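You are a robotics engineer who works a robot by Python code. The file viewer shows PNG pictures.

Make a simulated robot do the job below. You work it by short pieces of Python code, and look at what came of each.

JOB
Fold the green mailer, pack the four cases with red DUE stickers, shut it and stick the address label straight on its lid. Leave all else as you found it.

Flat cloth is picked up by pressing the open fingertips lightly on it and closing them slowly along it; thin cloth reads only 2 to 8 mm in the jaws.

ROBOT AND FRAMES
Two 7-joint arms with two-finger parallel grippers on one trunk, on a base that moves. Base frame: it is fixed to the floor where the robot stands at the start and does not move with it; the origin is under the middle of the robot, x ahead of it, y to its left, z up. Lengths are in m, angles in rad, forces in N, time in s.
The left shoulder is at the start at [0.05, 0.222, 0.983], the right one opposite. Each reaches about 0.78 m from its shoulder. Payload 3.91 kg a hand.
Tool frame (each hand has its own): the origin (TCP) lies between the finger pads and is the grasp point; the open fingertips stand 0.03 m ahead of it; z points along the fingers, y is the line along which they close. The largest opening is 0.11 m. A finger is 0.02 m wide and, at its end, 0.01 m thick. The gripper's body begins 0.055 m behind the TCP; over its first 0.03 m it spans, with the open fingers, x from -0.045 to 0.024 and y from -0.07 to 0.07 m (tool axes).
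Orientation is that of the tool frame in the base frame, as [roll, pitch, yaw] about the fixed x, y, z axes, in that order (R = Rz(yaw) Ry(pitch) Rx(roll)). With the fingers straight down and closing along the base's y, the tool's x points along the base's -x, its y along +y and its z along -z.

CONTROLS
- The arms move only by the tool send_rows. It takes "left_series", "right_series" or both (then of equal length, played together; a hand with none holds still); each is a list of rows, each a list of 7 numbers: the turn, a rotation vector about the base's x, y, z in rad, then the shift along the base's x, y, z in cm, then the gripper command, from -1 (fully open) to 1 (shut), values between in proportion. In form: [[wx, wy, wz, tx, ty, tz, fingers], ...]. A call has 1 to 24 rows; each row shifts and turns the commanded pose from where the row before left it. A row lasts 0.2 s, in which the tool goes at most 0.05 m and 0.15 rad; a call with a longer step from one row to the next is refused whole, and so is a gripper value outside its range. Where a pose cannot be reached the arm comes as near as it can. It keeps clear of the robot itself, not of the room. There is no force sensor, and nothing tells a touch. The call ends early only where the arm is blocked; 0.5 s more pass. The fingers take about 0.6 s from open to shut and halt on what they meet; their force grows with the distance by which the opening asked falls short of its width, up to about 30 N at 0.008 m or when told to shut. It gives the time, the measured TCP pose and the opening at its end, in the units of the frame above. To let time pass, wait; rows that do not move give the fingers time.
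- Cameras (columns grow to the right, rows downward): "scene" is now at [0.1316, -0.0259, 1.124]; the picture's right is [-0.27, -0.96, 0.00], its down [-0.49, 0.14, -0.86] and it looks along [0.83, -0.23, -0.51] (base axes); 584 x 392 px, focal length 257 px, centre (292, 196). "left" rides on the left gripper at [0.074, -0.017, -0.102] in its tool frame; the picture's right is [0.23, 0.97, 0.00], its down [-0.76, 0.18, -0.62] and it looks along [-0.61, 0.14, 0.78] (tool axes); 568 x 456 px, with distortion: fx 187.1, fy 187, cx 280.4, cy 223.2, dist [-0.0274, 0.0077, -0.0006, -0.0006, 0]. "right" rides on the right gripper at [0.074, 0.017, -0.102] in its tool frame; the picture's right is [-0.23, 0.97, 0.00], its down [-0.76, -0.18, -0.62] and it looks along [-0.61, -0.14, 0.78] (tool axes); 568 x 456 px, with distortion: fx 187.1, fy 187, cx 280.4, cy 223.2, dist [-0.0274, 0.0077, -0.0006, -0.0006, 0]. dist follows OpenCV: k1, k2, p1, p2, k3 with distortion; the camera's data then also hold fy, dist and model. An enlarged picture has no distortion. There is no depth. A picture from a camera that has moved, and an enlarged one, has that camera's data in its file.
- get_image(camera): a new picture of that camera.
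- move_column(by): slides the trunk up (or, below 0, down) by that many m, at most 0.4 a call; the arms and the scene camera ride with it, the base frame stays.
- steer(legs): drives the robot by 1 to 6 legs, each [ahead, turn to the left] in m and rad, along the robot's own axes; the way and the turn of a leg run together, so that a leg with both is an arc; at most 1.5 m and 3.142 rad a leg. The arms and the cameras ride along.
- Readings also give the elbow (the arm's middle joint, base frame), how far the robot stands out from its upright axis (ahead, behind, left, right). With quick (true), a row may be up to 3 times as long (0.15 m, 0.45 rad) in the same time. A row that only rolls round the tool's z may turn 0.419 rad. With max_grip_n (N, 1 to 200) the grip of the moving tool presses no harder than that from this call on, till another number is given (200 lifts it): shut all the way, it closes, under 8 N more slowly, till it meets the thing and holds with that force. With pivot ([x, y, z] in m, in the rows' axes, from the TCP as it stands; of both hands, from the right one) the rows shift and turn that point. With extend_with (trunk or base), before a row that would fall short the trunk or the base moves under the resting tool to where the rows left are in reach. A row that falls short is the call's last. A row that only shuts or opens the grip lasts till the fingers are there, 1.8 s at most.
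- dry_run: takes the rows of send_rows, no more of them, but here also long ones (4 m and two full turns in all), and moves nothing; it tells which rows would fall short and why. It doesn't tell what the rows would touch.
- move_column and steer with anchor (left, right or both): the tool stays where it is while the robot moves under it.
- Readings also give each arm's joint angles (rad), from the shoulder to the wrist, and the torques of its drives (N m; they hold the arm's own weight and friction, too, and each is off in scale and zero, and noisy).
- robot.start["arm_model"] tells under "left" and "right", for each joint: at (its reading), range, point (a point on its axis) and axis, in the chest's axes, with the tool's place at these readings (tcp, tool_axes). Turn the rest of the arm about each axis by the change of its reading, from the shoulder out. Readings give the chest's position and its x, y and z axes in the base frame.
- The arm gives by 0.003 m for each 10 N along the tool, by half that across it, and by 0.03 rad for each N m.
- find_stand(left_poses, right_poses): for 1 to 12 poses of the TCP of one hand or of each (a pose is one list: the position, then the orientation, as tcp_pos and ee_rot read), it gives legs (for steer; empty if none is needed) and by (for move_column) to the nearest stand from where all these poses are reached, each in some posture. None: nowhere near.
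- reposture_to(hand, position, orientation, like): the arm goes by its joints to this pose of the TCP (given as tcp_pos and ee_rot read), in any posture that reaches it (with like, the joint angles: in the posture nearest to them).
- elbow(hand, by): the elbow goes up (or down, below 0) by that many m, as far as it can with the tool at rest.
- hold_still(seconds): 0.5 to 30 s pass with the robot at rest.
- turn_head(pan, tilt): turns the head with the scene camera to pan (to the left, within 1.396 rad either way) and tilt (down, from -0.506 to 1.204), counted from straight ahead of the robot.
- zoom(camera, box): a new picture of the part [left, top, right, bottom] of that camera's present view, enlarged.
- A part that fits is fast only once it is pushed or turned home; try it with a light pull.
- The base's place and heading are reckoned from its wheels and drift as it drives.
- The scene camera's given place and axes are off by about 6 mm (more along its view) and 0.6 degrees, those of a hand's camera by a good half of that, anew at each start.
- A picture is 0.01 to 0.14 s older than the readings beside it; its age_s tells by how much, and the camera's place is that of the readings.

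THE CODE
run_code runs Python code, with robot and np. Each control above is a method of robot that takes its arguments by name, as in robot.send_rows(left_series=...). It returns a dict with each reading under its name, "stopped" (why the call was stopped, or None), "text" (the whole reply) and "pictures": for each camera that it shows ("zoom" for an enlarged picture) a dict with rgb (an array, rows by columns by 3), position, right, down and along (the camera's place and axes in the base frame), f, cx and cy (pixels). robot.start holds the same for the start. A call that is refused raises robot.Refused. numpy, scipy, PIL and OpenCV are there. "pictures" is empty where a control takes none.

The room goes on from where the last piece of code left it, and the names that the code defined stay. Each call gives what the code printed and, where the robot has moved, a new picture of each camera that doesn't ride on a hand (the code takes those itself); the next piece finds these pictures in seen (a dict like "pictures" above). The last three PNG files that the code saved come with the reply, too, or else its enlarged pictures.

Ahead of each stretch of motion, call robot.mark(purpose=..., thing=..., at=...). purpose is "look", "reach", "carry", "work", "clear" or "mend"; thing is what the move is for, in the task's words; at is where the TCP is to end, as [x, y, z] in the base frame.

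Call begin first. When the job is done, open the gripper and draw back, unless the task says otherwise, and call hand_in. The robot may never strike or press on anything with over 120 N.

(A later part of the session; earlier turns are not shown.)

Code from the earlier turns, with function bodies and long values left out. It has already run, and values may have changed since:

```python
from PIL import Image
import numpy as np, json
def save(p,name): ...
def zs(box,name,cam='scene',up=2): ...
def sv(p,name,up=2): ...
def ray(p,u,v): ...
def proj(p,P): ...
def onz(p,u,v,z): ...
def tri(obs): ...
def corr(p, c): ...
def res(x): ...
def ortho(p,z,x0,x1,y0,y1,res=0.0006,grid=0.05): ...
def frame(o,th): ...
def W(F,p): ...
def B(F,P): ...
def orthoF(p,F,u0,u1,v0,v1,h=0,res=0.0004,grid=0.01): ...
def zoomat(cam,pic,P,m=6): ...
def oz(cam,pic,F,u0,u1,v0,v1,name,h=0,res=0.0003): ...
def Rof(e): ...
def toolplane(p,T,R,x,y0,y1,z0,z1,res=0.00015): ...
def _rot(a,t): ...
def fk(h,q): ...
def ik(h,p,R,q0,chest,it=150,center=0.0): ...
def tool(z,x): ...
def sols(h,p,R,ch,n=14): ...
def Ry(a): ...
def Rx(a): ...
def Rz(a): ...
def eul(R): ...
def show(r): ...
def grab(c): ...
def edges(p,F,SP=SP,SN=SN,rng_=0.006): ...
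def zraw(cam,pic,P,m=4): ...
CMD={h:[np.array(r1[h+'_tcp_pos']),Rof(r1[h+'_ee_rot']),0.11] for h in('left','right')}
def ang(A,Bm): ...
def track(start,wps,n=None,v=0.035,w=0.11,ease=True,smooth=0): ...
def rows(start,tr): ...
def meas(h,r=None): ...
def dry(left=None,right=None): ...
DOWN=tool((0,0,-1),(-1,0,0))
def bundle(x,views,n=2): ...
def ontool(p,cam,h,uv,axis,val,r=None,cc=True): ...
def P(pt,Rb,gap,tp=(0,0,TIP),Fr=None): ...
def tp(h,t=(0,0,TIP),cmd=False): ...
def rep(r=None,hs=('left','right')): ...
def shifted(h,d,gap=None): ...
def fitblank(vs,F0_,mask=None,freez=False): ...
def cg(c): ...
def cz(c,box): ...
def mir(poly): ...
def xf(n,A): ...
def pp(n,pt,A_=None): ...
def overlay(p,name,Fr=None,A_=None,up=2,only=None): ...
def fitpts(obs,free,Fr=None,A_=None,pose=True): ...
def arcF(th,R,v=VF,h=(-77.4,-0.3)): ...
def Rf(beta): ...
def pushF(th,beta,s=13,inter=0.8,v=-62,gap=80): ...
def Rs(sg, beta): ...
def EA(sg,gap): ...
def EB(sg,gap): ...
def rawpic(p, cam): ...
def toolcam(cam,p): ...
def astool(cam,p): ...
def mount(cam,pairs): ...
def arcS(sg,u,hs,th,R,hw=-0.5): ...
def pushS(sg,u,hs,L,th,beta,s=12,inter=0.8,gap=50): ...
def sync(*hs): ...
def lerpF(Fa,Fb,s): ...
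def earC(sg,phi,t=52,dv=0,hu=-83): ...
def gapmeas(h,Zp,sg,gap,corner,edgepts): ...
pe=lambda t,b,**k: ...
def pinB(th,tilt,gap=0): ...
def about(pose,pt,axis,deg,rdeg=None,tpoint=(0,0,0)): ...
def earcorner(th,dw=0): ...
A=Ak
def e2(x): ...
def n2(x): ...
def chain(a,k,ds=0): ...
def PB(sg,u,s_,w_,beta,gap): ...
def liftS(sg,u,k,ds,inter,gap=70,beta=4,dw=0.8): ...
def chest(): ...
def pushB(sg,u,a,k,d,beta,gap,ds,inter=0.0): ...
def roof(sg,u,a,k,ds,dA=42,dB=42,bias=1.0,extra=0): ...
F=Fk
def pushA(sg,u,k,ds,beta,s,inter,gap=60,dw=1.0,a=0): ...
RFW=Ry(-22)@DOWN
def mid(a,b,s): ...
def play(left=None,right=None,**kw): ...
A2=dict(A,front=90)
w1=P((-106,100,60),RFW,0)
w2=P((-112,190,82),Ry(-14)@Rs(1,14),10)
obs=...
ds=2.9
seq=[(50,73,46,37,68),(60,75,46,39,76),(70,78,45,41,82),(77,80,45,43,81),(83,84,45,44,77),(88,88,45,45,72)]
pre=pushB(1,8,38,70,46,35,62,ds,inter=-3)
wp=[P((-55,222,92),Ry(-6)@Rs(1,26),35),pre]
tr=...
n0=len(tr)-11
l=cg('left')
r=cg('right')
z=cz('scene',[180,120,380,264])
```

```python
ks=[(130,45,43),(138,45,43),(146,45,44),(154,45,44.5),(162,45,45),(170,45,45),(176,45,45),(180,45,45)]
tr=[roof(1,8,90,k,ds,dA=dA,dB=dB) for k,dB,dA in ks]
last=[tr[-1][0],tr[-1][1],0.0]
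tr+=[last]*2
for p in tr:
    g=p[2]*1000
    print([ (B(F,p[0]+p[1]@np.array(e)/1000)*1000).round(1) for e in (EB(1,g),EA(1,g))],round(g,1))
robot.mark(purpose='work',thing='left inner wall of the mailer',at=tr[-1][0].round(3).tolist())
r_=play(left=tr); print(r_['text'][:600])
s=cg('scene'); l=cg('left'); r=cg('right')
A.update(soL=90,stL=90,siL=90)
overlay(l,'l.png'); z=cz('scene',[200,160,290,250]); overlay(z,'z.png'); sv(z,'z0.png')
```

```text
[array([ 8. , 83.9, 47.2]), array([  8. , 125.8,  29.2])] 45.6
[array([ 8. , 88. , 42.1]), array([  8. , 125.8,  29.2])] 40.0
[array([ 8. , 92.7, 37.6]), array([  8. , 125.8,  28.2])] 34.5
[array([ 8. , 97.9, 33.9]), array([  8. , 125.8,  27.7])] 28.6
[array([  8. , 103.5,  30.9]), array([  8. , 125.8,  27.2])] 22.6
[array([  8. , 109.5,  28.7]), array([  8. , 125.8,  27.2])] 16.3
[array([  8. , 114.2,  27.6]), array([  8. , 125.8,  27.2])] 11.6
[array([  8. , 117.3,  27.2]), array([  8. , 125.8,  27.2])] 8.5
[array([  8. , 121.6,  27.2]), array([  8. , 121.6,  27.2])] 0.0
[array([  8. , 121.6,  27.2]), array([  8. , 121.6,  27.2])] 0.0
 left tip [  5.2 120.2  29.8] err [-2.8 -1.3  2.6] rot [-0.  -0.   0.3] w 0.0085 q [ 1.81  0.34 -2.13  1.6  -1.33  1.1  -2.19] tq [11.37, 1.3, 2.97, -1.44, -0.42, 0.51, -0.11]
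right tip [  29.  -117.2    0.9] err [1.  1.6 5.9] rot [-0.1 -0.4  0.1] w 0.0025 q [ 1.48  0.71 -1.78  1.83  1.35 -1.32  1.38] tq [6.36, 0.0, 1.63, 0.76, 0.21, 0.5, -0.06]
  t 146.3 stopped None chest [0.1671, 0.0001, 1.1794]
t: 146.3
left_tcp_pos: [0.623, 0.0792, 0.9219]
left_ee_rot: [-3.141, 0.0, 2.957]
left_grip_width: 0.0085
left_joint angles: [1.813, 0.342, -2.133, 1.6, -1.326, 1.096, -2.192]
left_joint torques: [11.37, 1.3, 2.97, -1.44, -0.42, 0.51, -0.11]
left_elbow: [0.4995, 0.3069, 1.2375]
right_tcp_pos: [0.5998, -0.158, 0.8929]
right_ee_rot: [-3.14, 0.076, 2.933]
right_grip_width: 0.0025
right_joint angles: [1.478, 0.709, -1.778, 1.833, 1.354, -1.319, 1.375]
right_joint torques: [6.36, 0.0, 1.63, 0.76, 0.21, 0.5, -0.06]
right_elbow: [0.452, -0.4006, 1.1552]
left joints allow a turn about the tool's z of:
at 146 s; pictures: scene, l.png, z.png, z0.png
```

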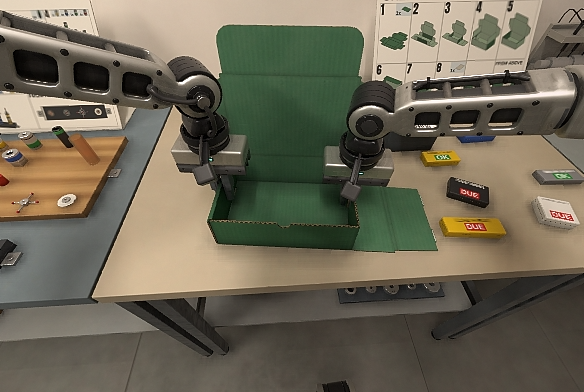

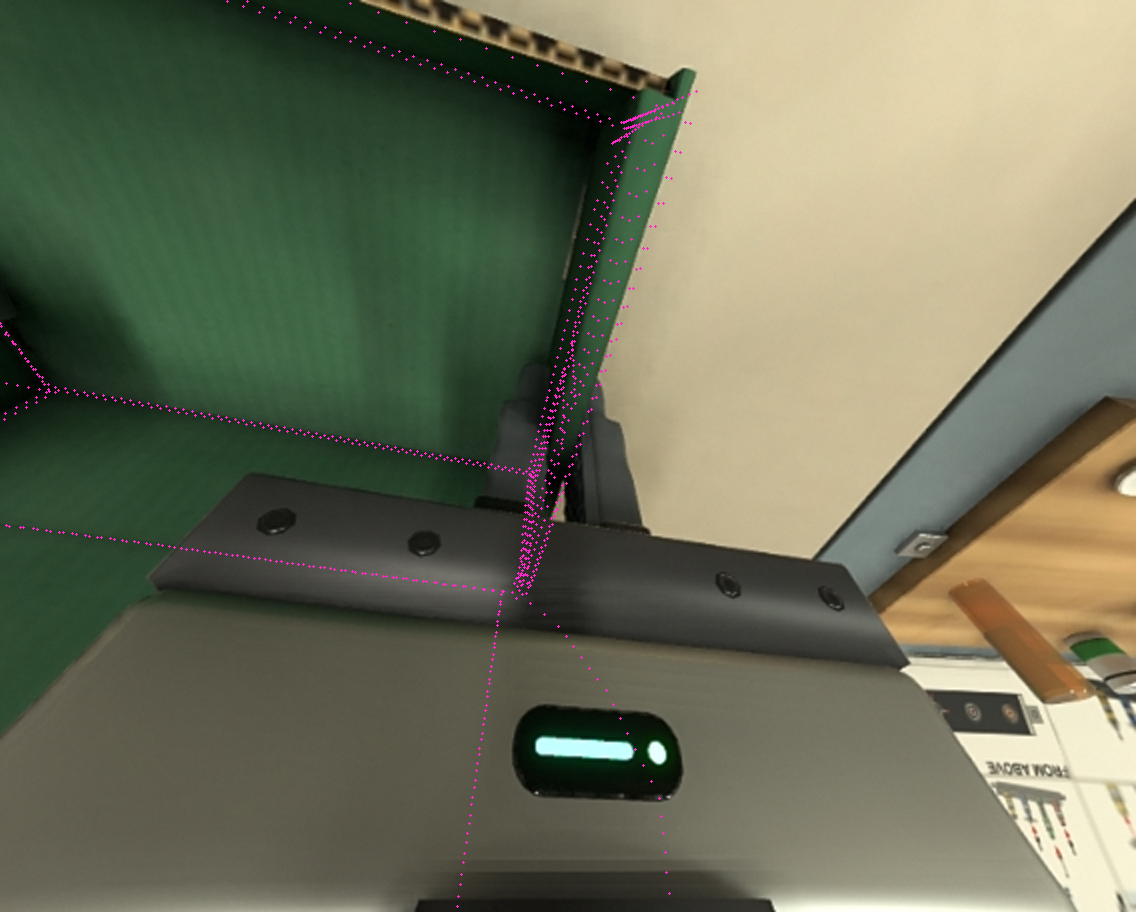

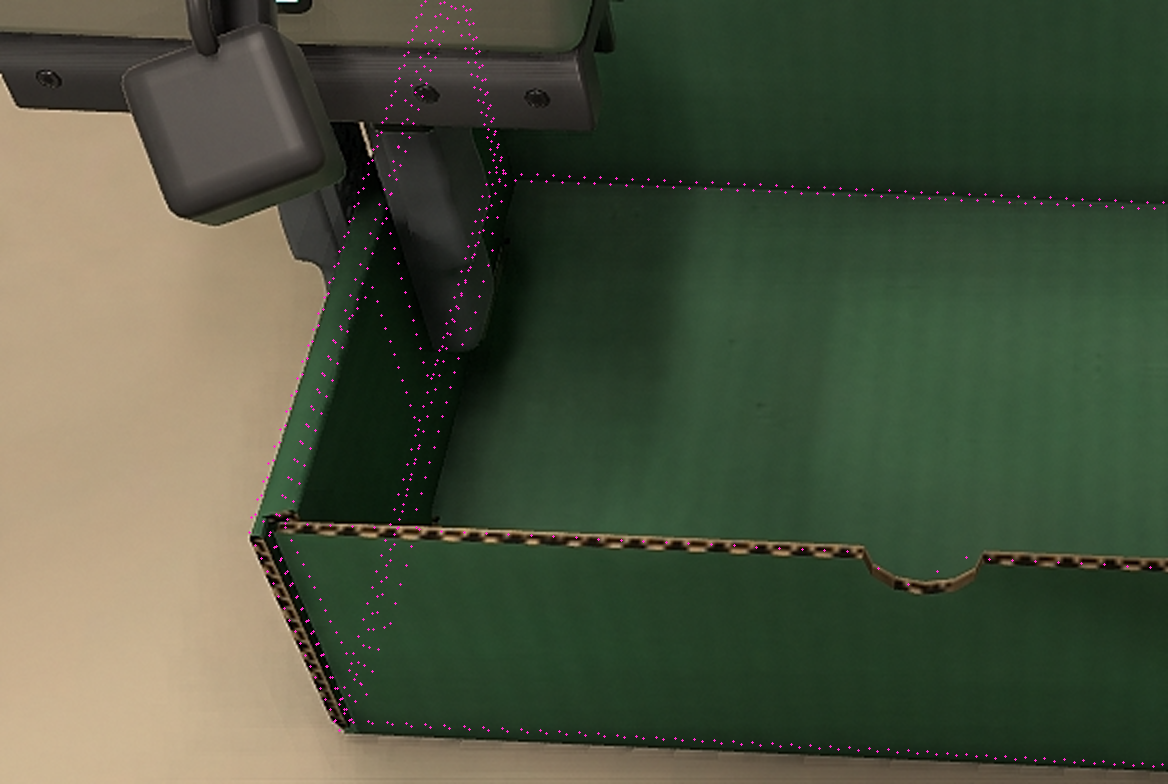

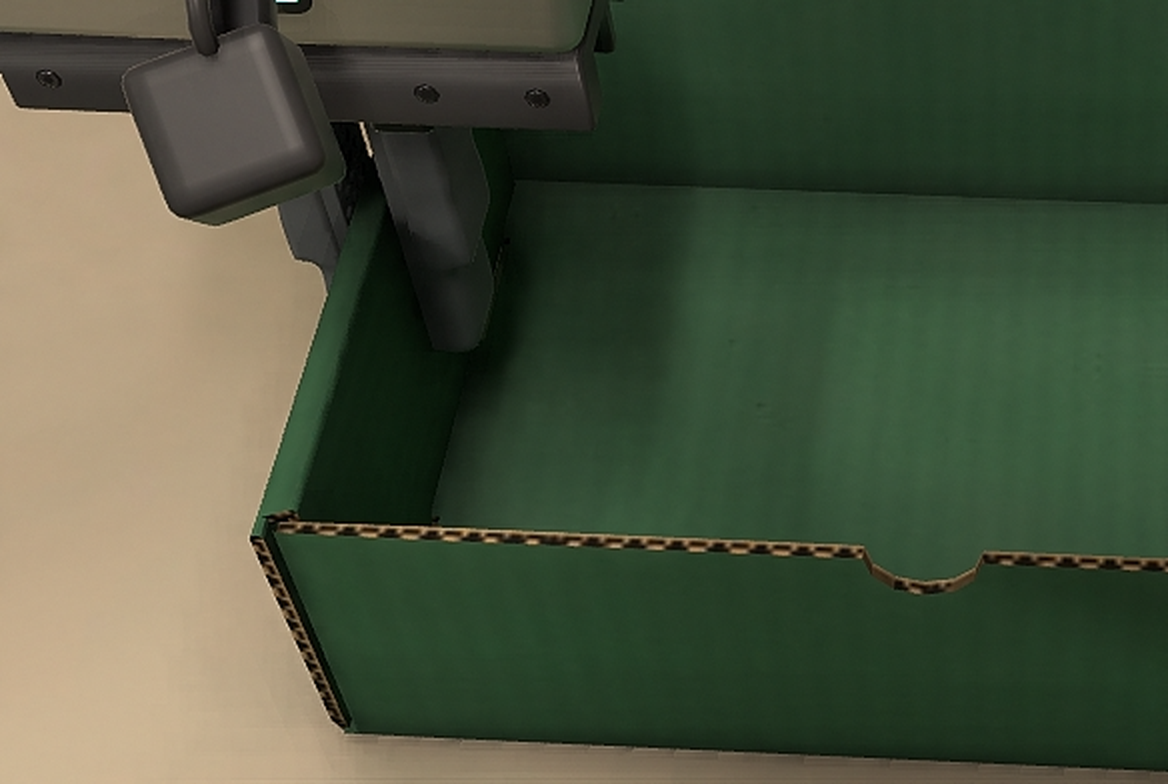

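```python
print(r_['text'][560:]); print([k for k in r_])
z1=cz('left',[255,60,335,160]); sv(z1,'z1.png',2)
z2=cz('scene',[220,175,250,200]); 
im=np.clip((z2['rgb']/255.)**0.55*300,0,255).astype(np.uint8); Image.fromarray(im).resize((1168,784)).save('z2.png')
im=np.clip((z1['rgb']/255.)**0.55*300,0,255).astype(np.uint8); Image.fromarray(im).resize((1136,912)).save('z1.png')
```

```text
nts allow a turn about the tool's z of: [0.698, -5.411]
trunk travel left (down, up): [-0.424, 0.059]
robot x, y, heading: [0.1667, -0.0038, 0.002]
stands out: [0.503, 0.293, 0.376, 0.466]
chest position: [0.1671, 0.0001, 1.1794]
chest axes: [[1.0, -0.0004, 0.0015], [0.0004, 1.0, 0.0005], [-0.0015, -0.0005, 1.0]]
head pan, tilt: [-0.127, 0.88]
['stopped', 'text', 't', 'left_tcp_pos', 'left_ee_rot', 'left_grip_width', 'left_joint angles', 'left_joint torques', 'left_elbow', 'right_tcp_pos', 'right_ee_rot', 'right_grip_width', 'right_joint angles', 'right_joint torques', 'right_elbow', "left joints allow a turn about the tool's z of", 'trunk travel left (down, up)', 'robot x, y, heading', 'stands out', 'chest position', 'chest axes', 'head pan, tilt', 'pictures']
at 146 s; pictures: z2.png, z1.png
```

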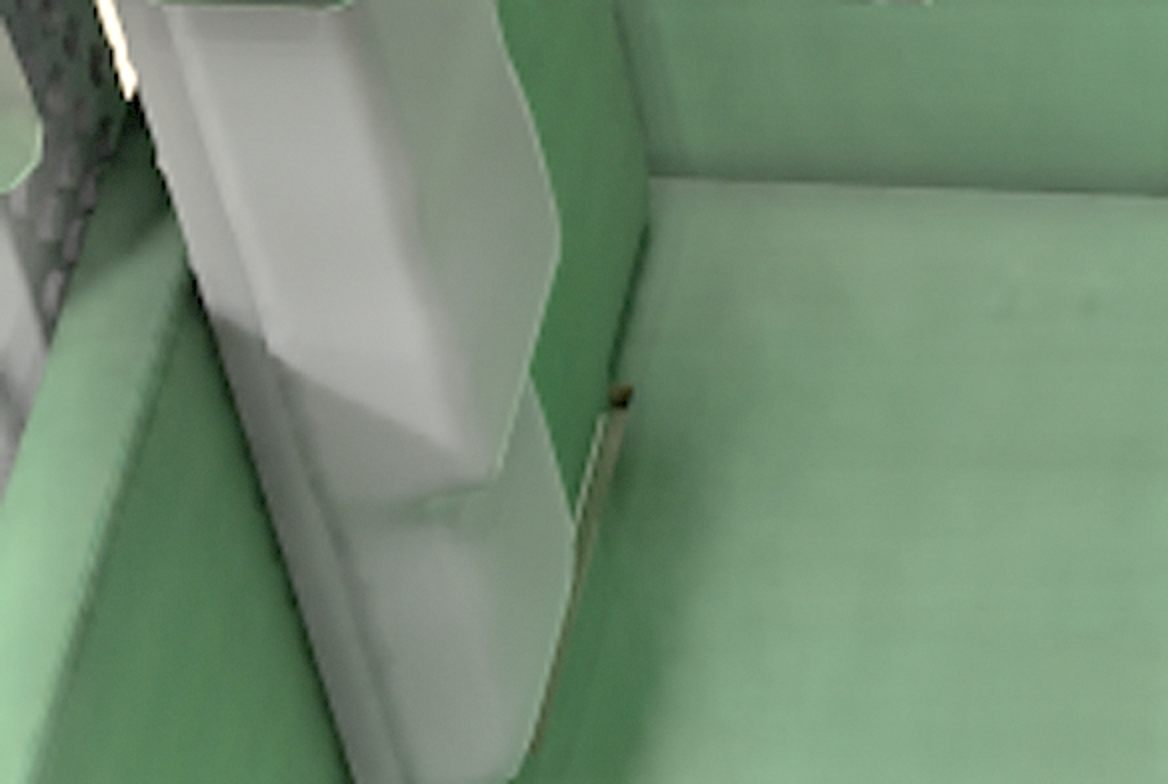

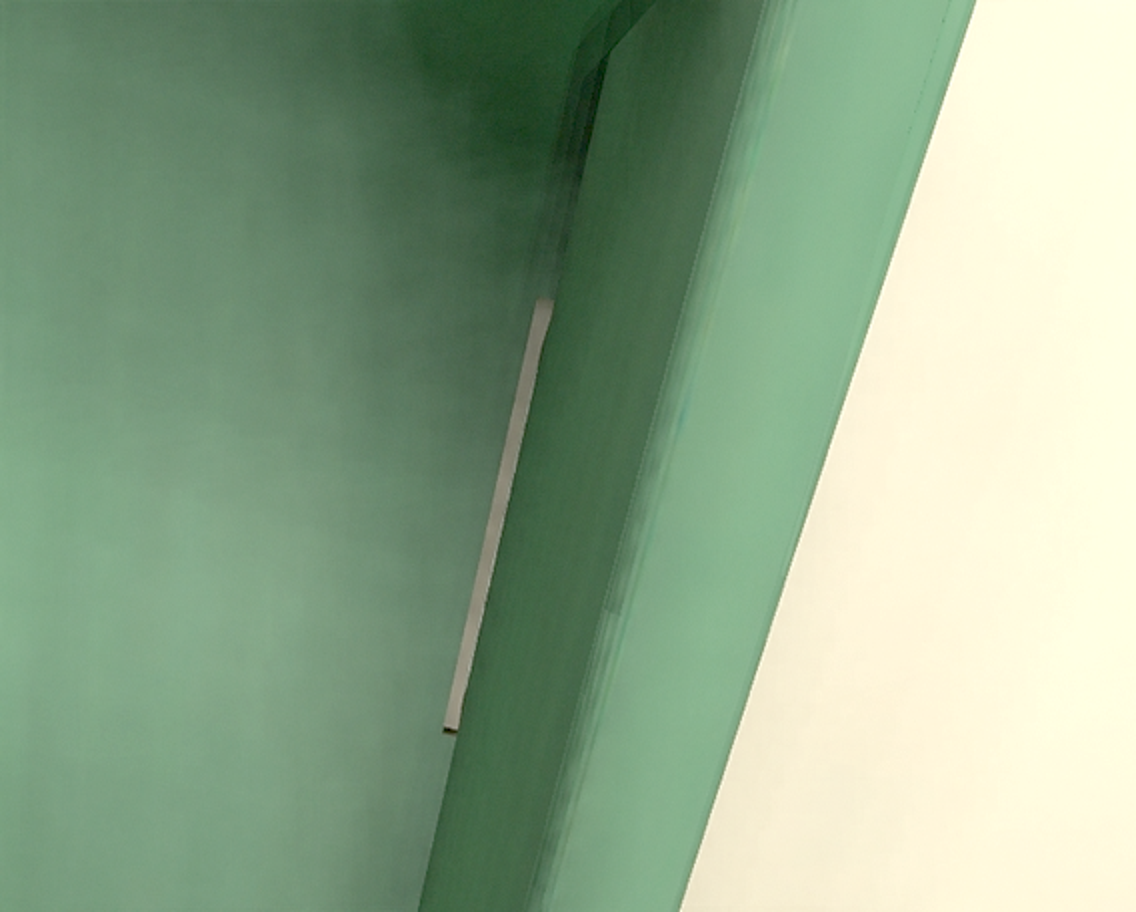

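```python
g=shifted('left',(0,-2.5,-6))
robot.mark(purpose='work',thing='left inner wall of the mailer (press the tabs home)',at=g[0].round(3).tolist())
play(left=track(CMD['left'],[g],n=2)+[g])
def gam(p,name,gm=0.55,k=300,up=2):
    im=np.clip((p['rgb']/255.)**gm*k,0,255).astype(np.uint8); Image.fromarray(im).resize((int(im.shape[1]*up),int(im.shape[0]*up)),Image.LANCZOS).save(name)
z1b=cz('left',[255,60,335,160]); z2b=cz('scene',[220,175,250,200]); gam(z1b,'z1.png'); gam(z2b,'z2.png')
```

```text
left tip [  5.1 120.2  29.8] err [-2.9  1.1  8.6] rot [0.1 0.  0.4] w 0.0085 q [ 1.81  0.34 -2.13  1.6  -1.33  1.1  -2.19] tq [6.72, -2.15, 1.75, -0.46, -0.27, -1.0, 0.02]
right tip [  29.  -117.2    0.8] err [1.  1.6 5.8] rot [-0.1 -0.4  0.1] w 0.0025 q [ 1.48  0.71 -1.78  1.83  1.35 -1.32  1.37] tq [6.28, 0.69, 1.58, 1.83, 0.46, 0.26, -0.14]
  t 147.0 stopped None chest [0.167, 0.0003, 1.1797]
at 147 s; pictures: scene, z1.png, z2.png
```

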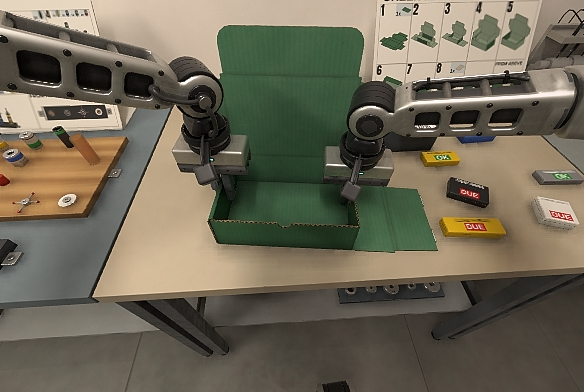

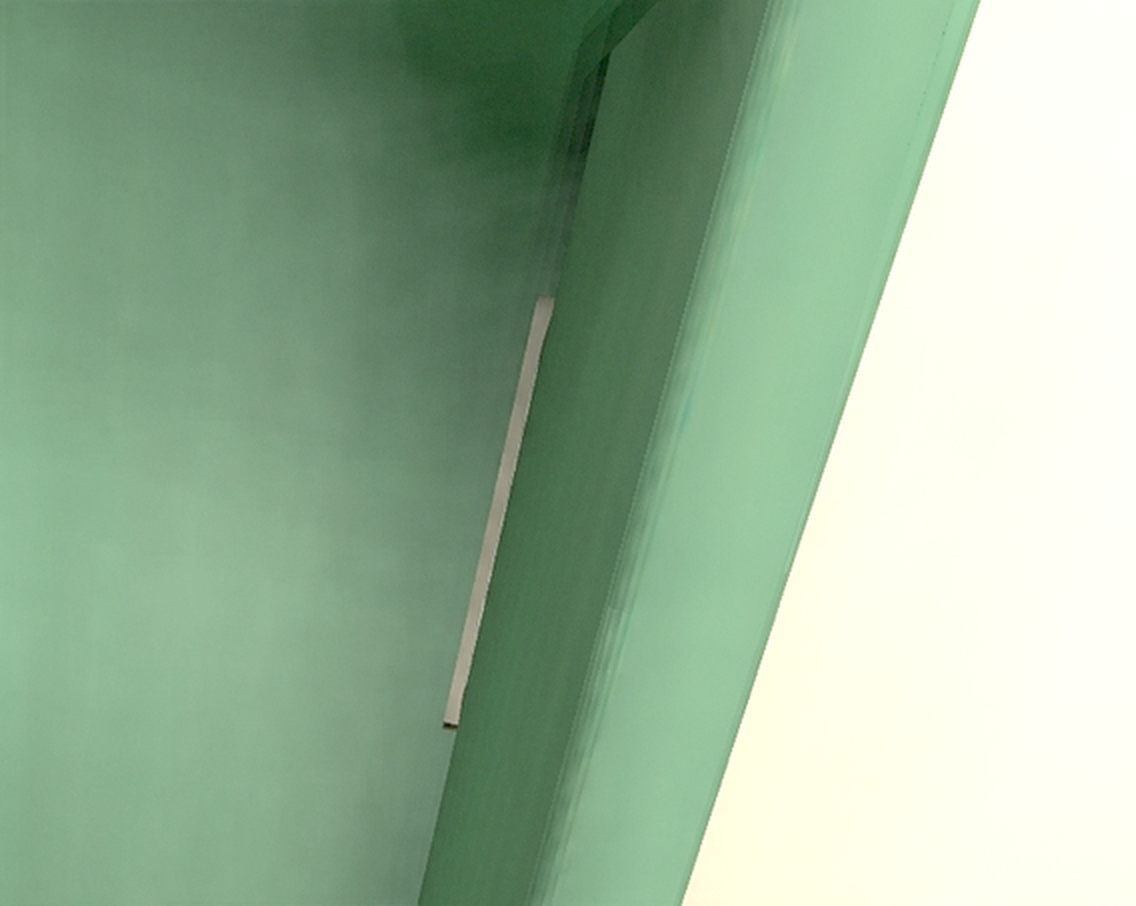

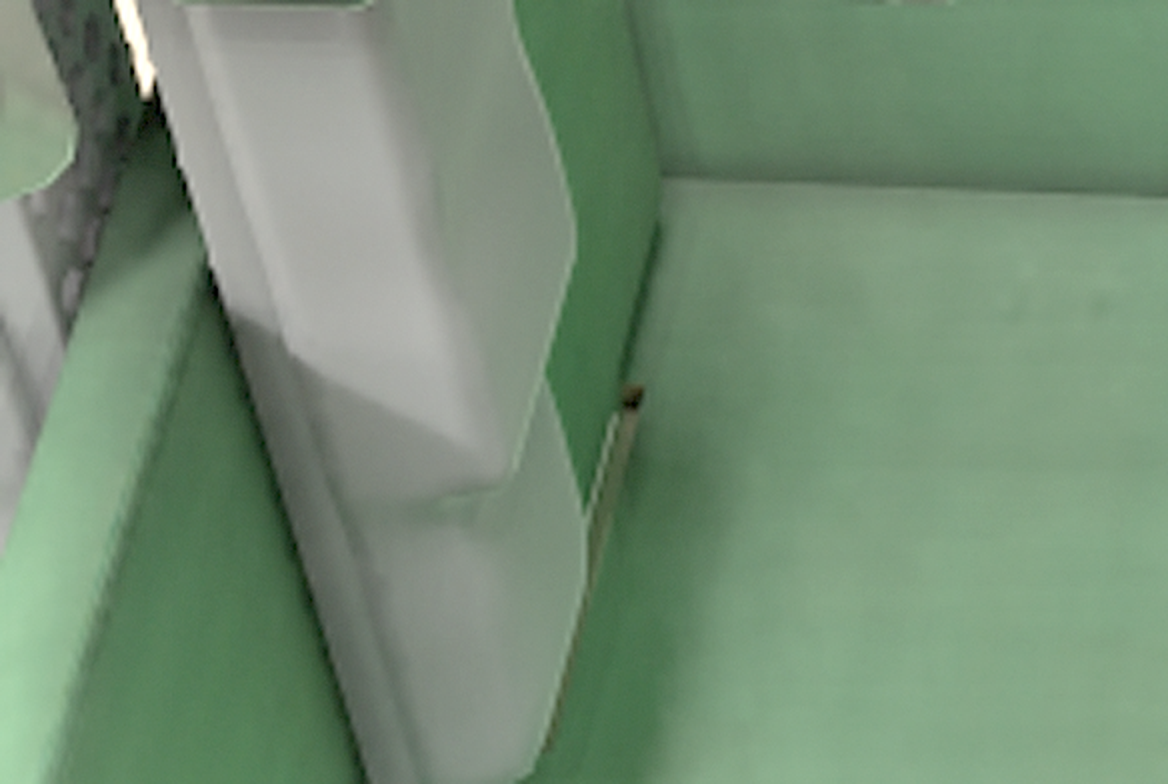

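```python
s=cg('scene'); r=cg('right')
zr=cz('right',[0,120,170,300]); sv(zr,'zr.png',2)
zs_=cz('scene',[400,160,520,260]); sv(zs_,'zs.png',2)
```

```text
at 147 s; pictures: zr.png, zs.png
```

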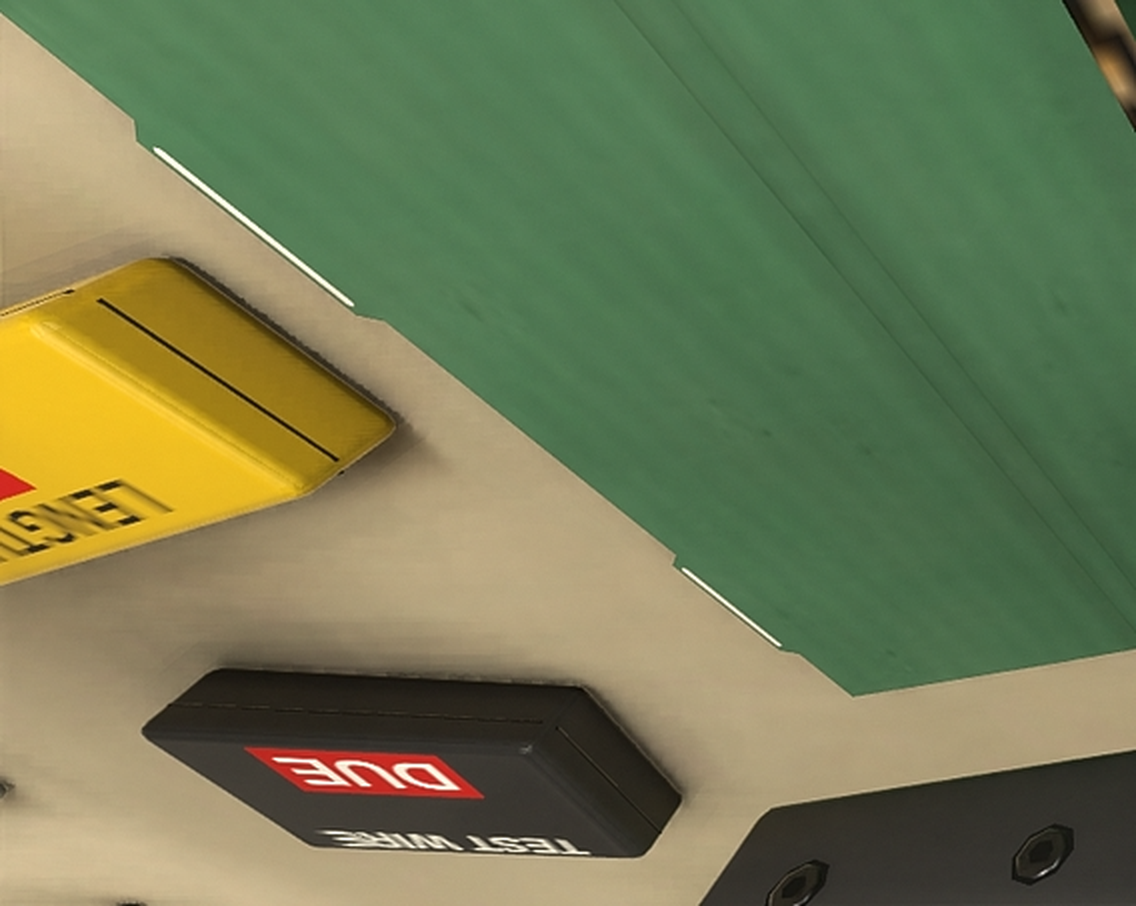

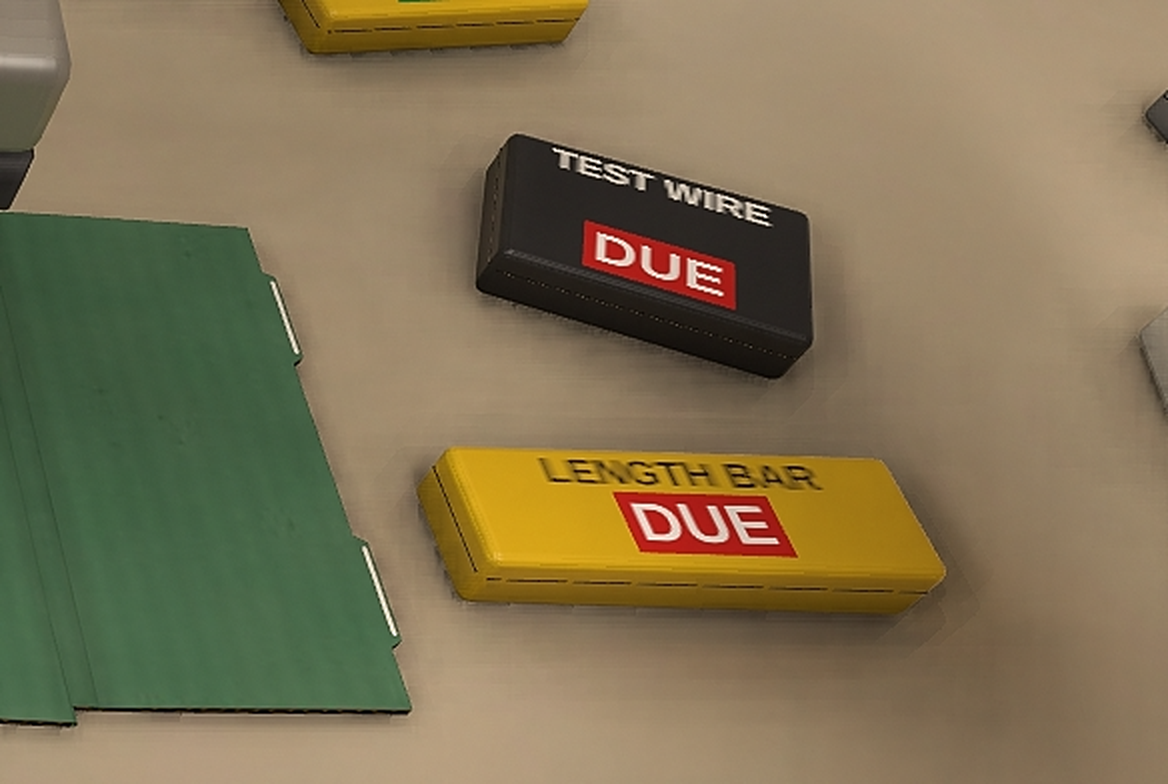

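```python
z0=F['o'][2]
def bz(p,u,v,w=0,k=2): return (B(F,onz(p,u/k,v/k,z0+w/1000))*1000).round(1)
for nm,pts,w in [('edge r',[(134,119),(384,320),(674,555),(800,653),(853,696),(500,416)],0),('yellow r',[(402,424),(175,255)],-1),('black r',[(684,799),(583,684),(215,668)],-1)]:
    print(nm,[bz(zr,*q,w)[:2].tolist() for q in pts])
for nm,pts,w in [('edge s',[(247,229),(261,272),(295,367),(353,537),(411,708)],0),('yellow s',[(416,489),(461,600),(897,614)],-1),('black s',[(475,288),(779,379)],-1)]:
    print(nm,[bz(zs_,*q,w)[:2].tolist() for q in pts])
```

```text
edge r [[-56.1, -274.5], [-25.4, -274.2], [27.2, -274.1], [58.0, -273.0], [73.8, -272.9], [-6.8, -274.5]]
yellow r [[-9.3, -292.9], [-40.9, -293.1]]
black r [[100.1, -345.2], [55.2, -327.1], [30.0, -395.4]]
edge s [[75.9, -275.4], [60.4, -275.3], [28.2, -275.9], [-23.9, -276.3], [-70.0, -276.5]]
yellow s [[-7.9, -296.4], [-39.6, -297.5], [-37.2, -399.2]]
black s [[59.1, -331.8], [32.7, -400.4]]
at 147 s; pictures: none, as the robot has not moved
```

```python
UR=12; GR=55
un=shifted('right',(0,0,5.5)); op=[un[0],un[1],0.016]
land=P((UR,-280.5,-3.5),Rs(-1,4),GR,EA(-1,GR))
above=P((UR,-281,22),Rs(-1,4),GR,EA(-1,GR))
wp=[P((27,-119,70),Ry(-3)@DOWN,18),P((24,-135,88),Ry(-2)@DOWN,28),P((18,-190,78),Rs(-1,2),45),above,land]
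tr=track(op,wp,smooth=1,v=0.033)
for p in tr:
    g=p[2]*1000
    print([ (B(F,p[0]+p[1]@np.array(e)/1000)*1000).round(0) for e in (EB(-1,g),EA(-1,g))],round(g))
def liftC(k,inter,beta,dsr=0.0,gap=GR,dw=-0.5):
    O,P1,P2=chain(0,k,dsr); E=P2+(70.4-inter)*e2(k)+dw*n2(k); return P((UR,-E[0],E[1]),Rs(-1,beta),gap,EA(-1,gap))
lift=[liftC(k,5,b) for k,b in [(0,4),(7,0),(14,-5),(21,-10),(28,-15),(35,-20),(42,-24),(49,-27),(56,-29),(63,-30),(70,-30),(77,-30)]]
dry(right=[un,op,wp[1],land]+lift)
```

```text
[array([  28., -111.,   19.]), array([  28., -127.,   19.])] 16
[array([  27., -112.,   46.]), array([  27., -129.,   46.])] 17
[array([  25., -120.,   71.]), array([  25., -142.,   71.])] 22
[array([  22., -138.,   81.]), array([  22., -172.,   81.])] 34
[array([  18., -163.,   76.]), array([  18., -207.,   74.])] 44
[array([  16., -189.,   59.]), array([  16., -237.,   57.])] 49
[array([  14., -210.,   38.]), array([  14., -263.,   34.])] 53
[array([  12., -222.,   17.]), array([  12., -277.,   14.])] 55
[array([  12., -226.,    0.]), array([  12., -281.,   -3.])] 55
every row is in reach
at 147 s; pictures: scene
```

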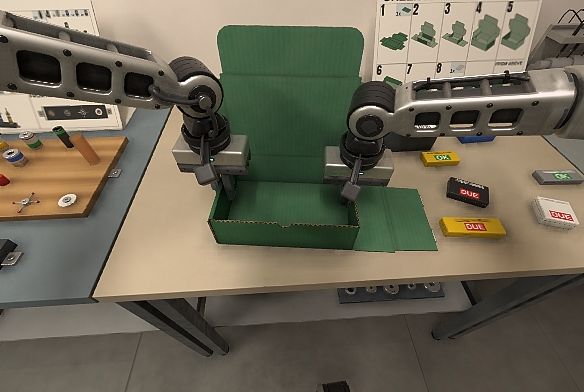

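```python
land=P((UR,-280.5,-3.5),Rs(-1,5),GR,EA(-1,GR)); above=P((UR,-281.5,22),Rs(-1,5),GR,EA(-1,GR))
wp=[P((27,-118,80),Ry(-3)@DOWN,18),P((24,-135,96),Ry(-2)@DOWN,28),P((18,-190,84),Rs(-1,2),45),above,land]
tr=track(op,wp,smooth=1,v=0.033)
robot.mark(purpose='clear',thing='right back ear of the mailer',at=op[0].round(3).tolist())
play(right=[un,op],quiet=True)
robot.mark(purpose='reach',thing='right side wall of the mailer',at=land[0].round(3).tolist())
play(right=tr)
s=cg('scene'); r=cg('right'); overlay(r,'r.png'); Z=cz('right',[190,150,280,220]); sv(Z,'z.png',2)
z=cz('scene',[190,120,450,294]); overlay(z,'zs.png')
```

```text
left tip [  5.3 120.2  29.8] err [-2.7  1.1  8.6] rot [ 0.1 -0.1  0.4] w 0.0084 q [ 1.81  0.34 -2.13  1.59 -1.33  1.1  -2.19] tq [6.75, -2.14, 1.9, -0.79, -0.18, -1.08, -0.14]
right tip [  12.2 -252.7    1.9] err [0.  0.6 3. ] rot [-0.4 -0.3  0.1] w 0.0552 q [ 1.41  1.18 -1.73  1.95  1.44 -1.24  0.97] tq [7.53, 1.65, 3.21, 1.18, -0.14, 0.05, -0.06]
  t 150.3 stopped None chest [0.1664, 0.0008, 1.182]
at 150 s; pictures: scene, r.png, z.png, zs.png
```

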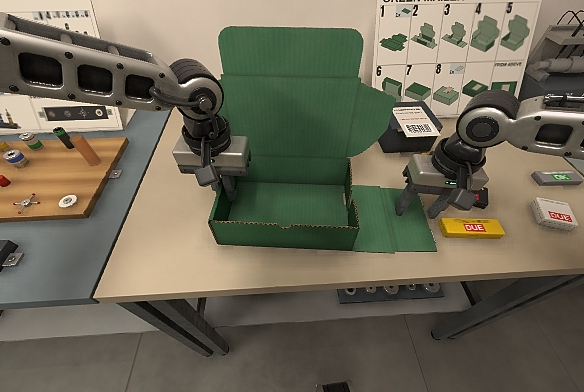

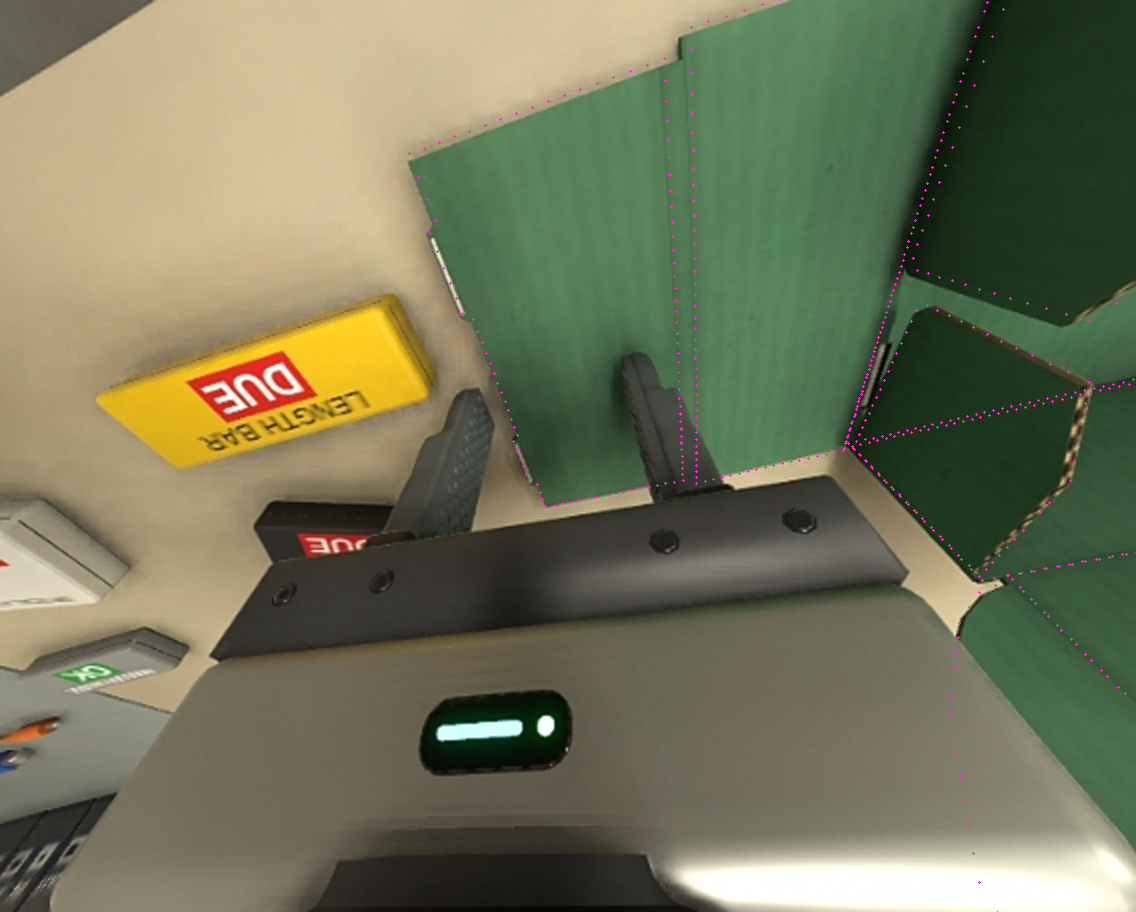

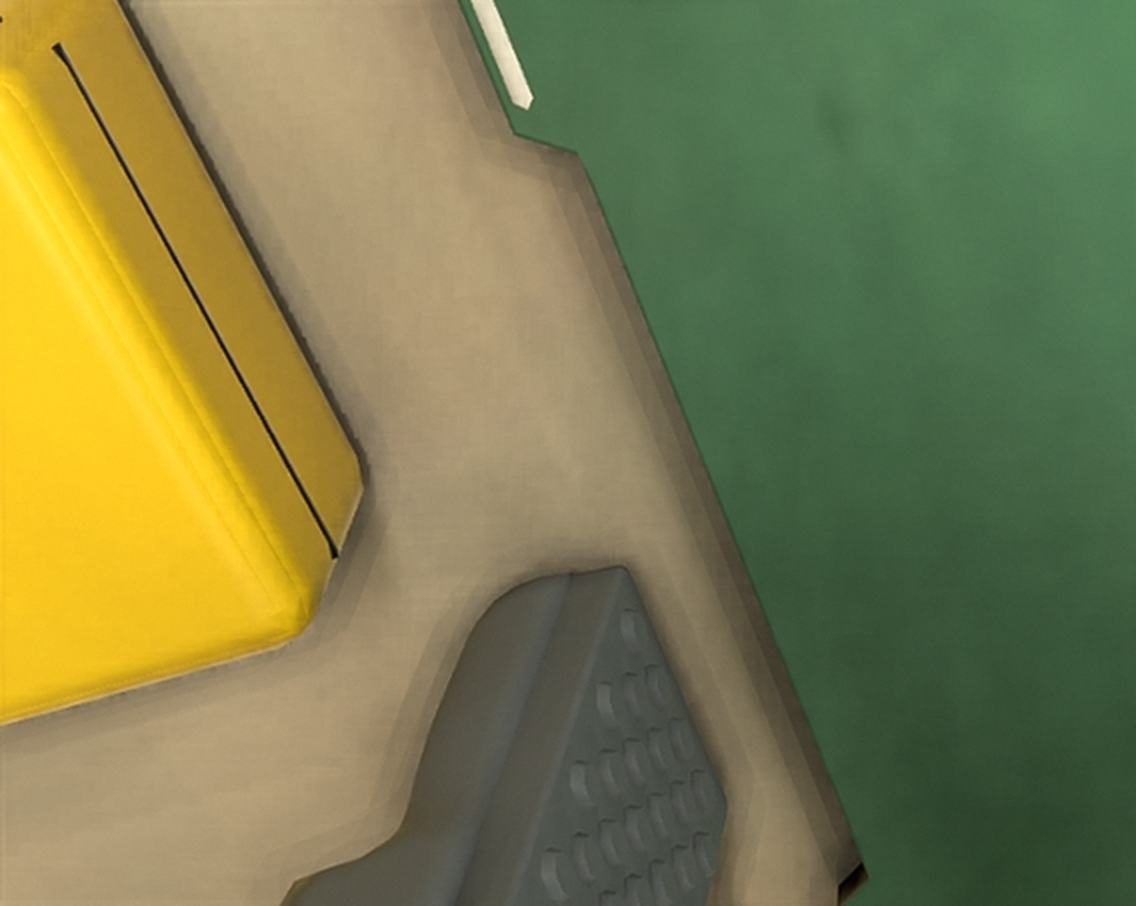

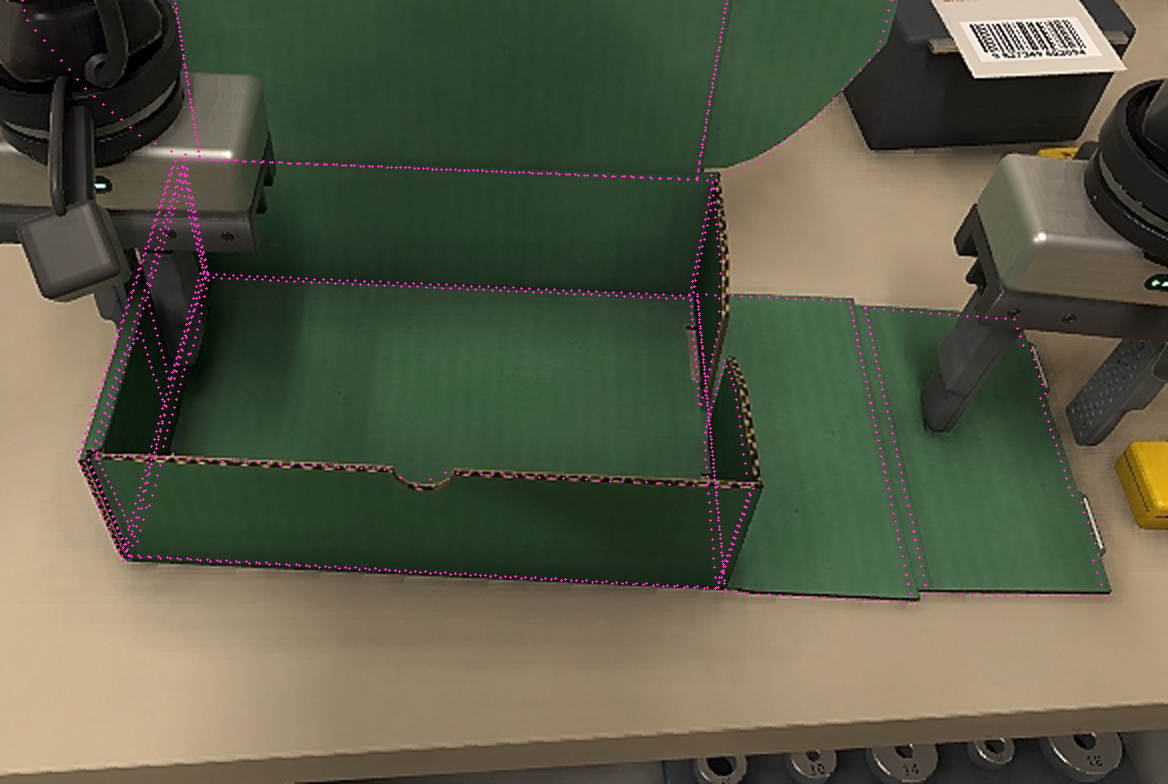

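```python
e=gapmeas('right',Z,-1,GR,(627,568),[(580,155),(720,500),(860,862)]); print(tp('right',EA(-1,GR),cmd=True))
```

```text
offset [2.7 0.3 0. ] edge seen [[-25.2, -274.3], [-3.1, -274.0], [25.5, -274.1]] edge for hand -273.9 E [  12.2 -280.1   -0.3]
[  12.  -280.5   -3.5]
at 150 s; pictures: none, as the robot has not moved
```

```python
def liftC(k,inter,beta,dsr=0.9,gap=GR,dw=-1.3,w0=2.1):
    O,P1,P2=chain(0,k,dsr); E=P2+(70.4-inter)*e2(k)+dw*n2(k); return P((UR,-E[0],E[1]+w0),Rs(-1,beta),gap,EA(-1,gap))
eng=[P((UR,-273,-3.0),Rs(-1,5),GR,EA(-1,GR)),P((UR,-269.3,-2.2),Rs(-1,5),GR,EA(-1,GR)),P((UR,-269.2,-0.8),Rs(-1,5),GR,EA(-1,GR))]
lift=[liftC(k,i,b) for k,i,b in [(4,5,2),(10,5,-2),(17,5,-7),(24,5,-12),(31,5,-17),(38,4.8,-21),(45,4.6,-25),(52,4.4,-28),(59,4.2,-30),(66,4,-30),(72,4,-30),(77,4,-30)]]
robot.mark(purpose='work',thing='right side wall of the mailer',at=lift[-1][0].round(3).tolist())
play(right=eng+lift)
s=cg('scene'); r=cg('right'); A.update(stR=38,siR=38); overlay(r,'r.png')
z=cz('scene',[290,110,480,270]); overlay(z,'zs.png')
```

```text
left tip [  5.4 120.3  29.8] err [-2.6  1.1  8.6] rot [ 0.2 -0.1  0.5] w 0.0084 q [ 1.81  0.34 -2.14  1.6  -1.33  1.09 -2.19] tq [6.02, -1.73, 2.28, 0.39, 0.03, -1.38, -0.15]
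right tip [  12.2 -191.5   57. ] err [0.1 0.8 0.6] rot [ 0.  -0.2  0. ] w 0.0552 q [ 1.64  0.6  -1.89  1.81  1.47 -1.8   1.4 ] tq [10.72, 0.14, 3.65, -0.62, -0.03, -0.61, -0.06]
  t 153.8 stopped None chest [0.1678, 0.0016, 1.181]
at 154 s; pictures: scene, r.png, zs.png
```

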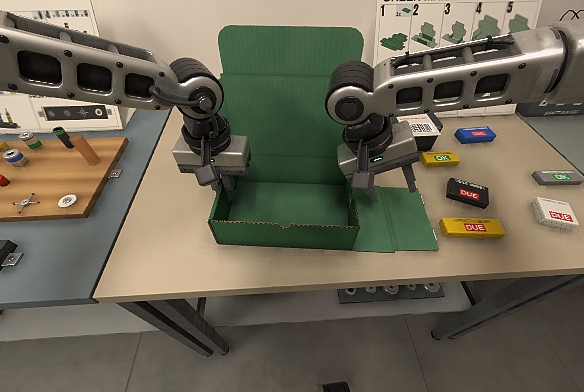

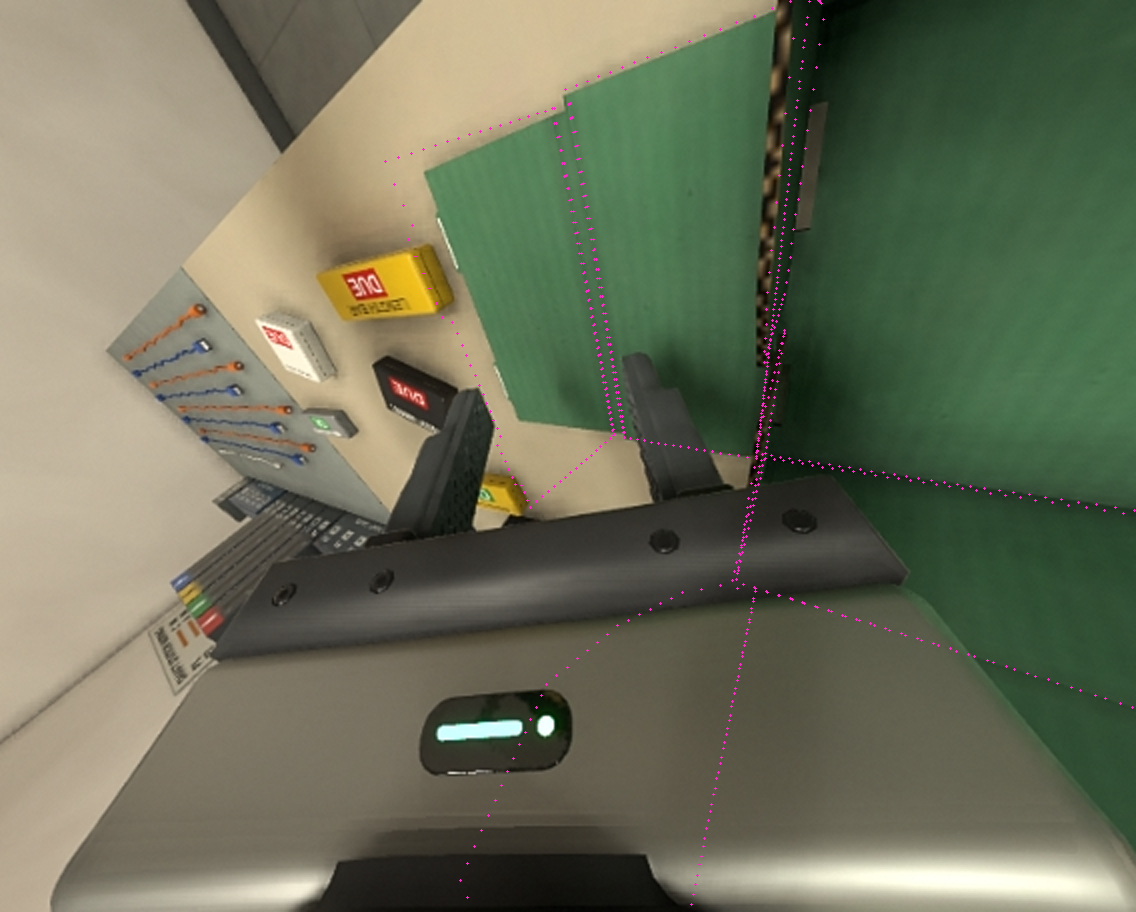

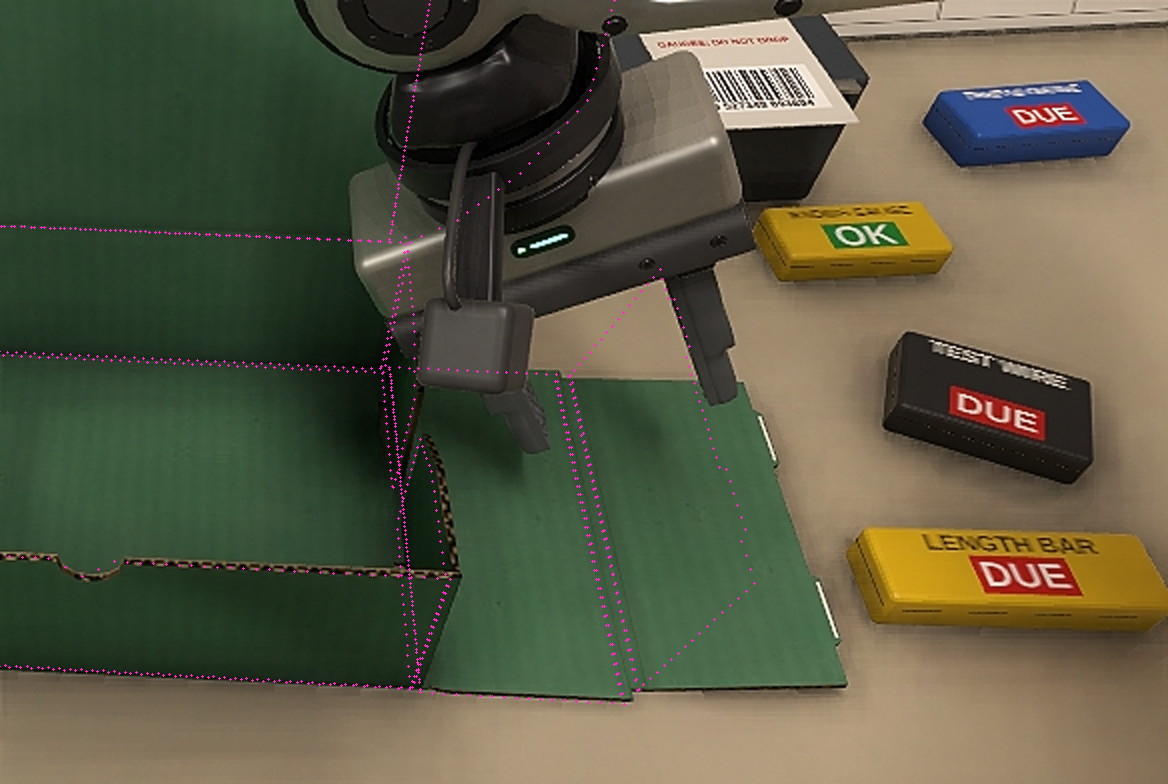

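```python
A.update(stR=0,siR=0)
zr=cz('right',[190,30,330,230]); sv(zr,'zr.png',2); zs_=cz('scene',[380,175,460,260]); sv(zs_,'zs.png',2)
```

```text
at 154 s; pictures: zr.png, zs.png
```

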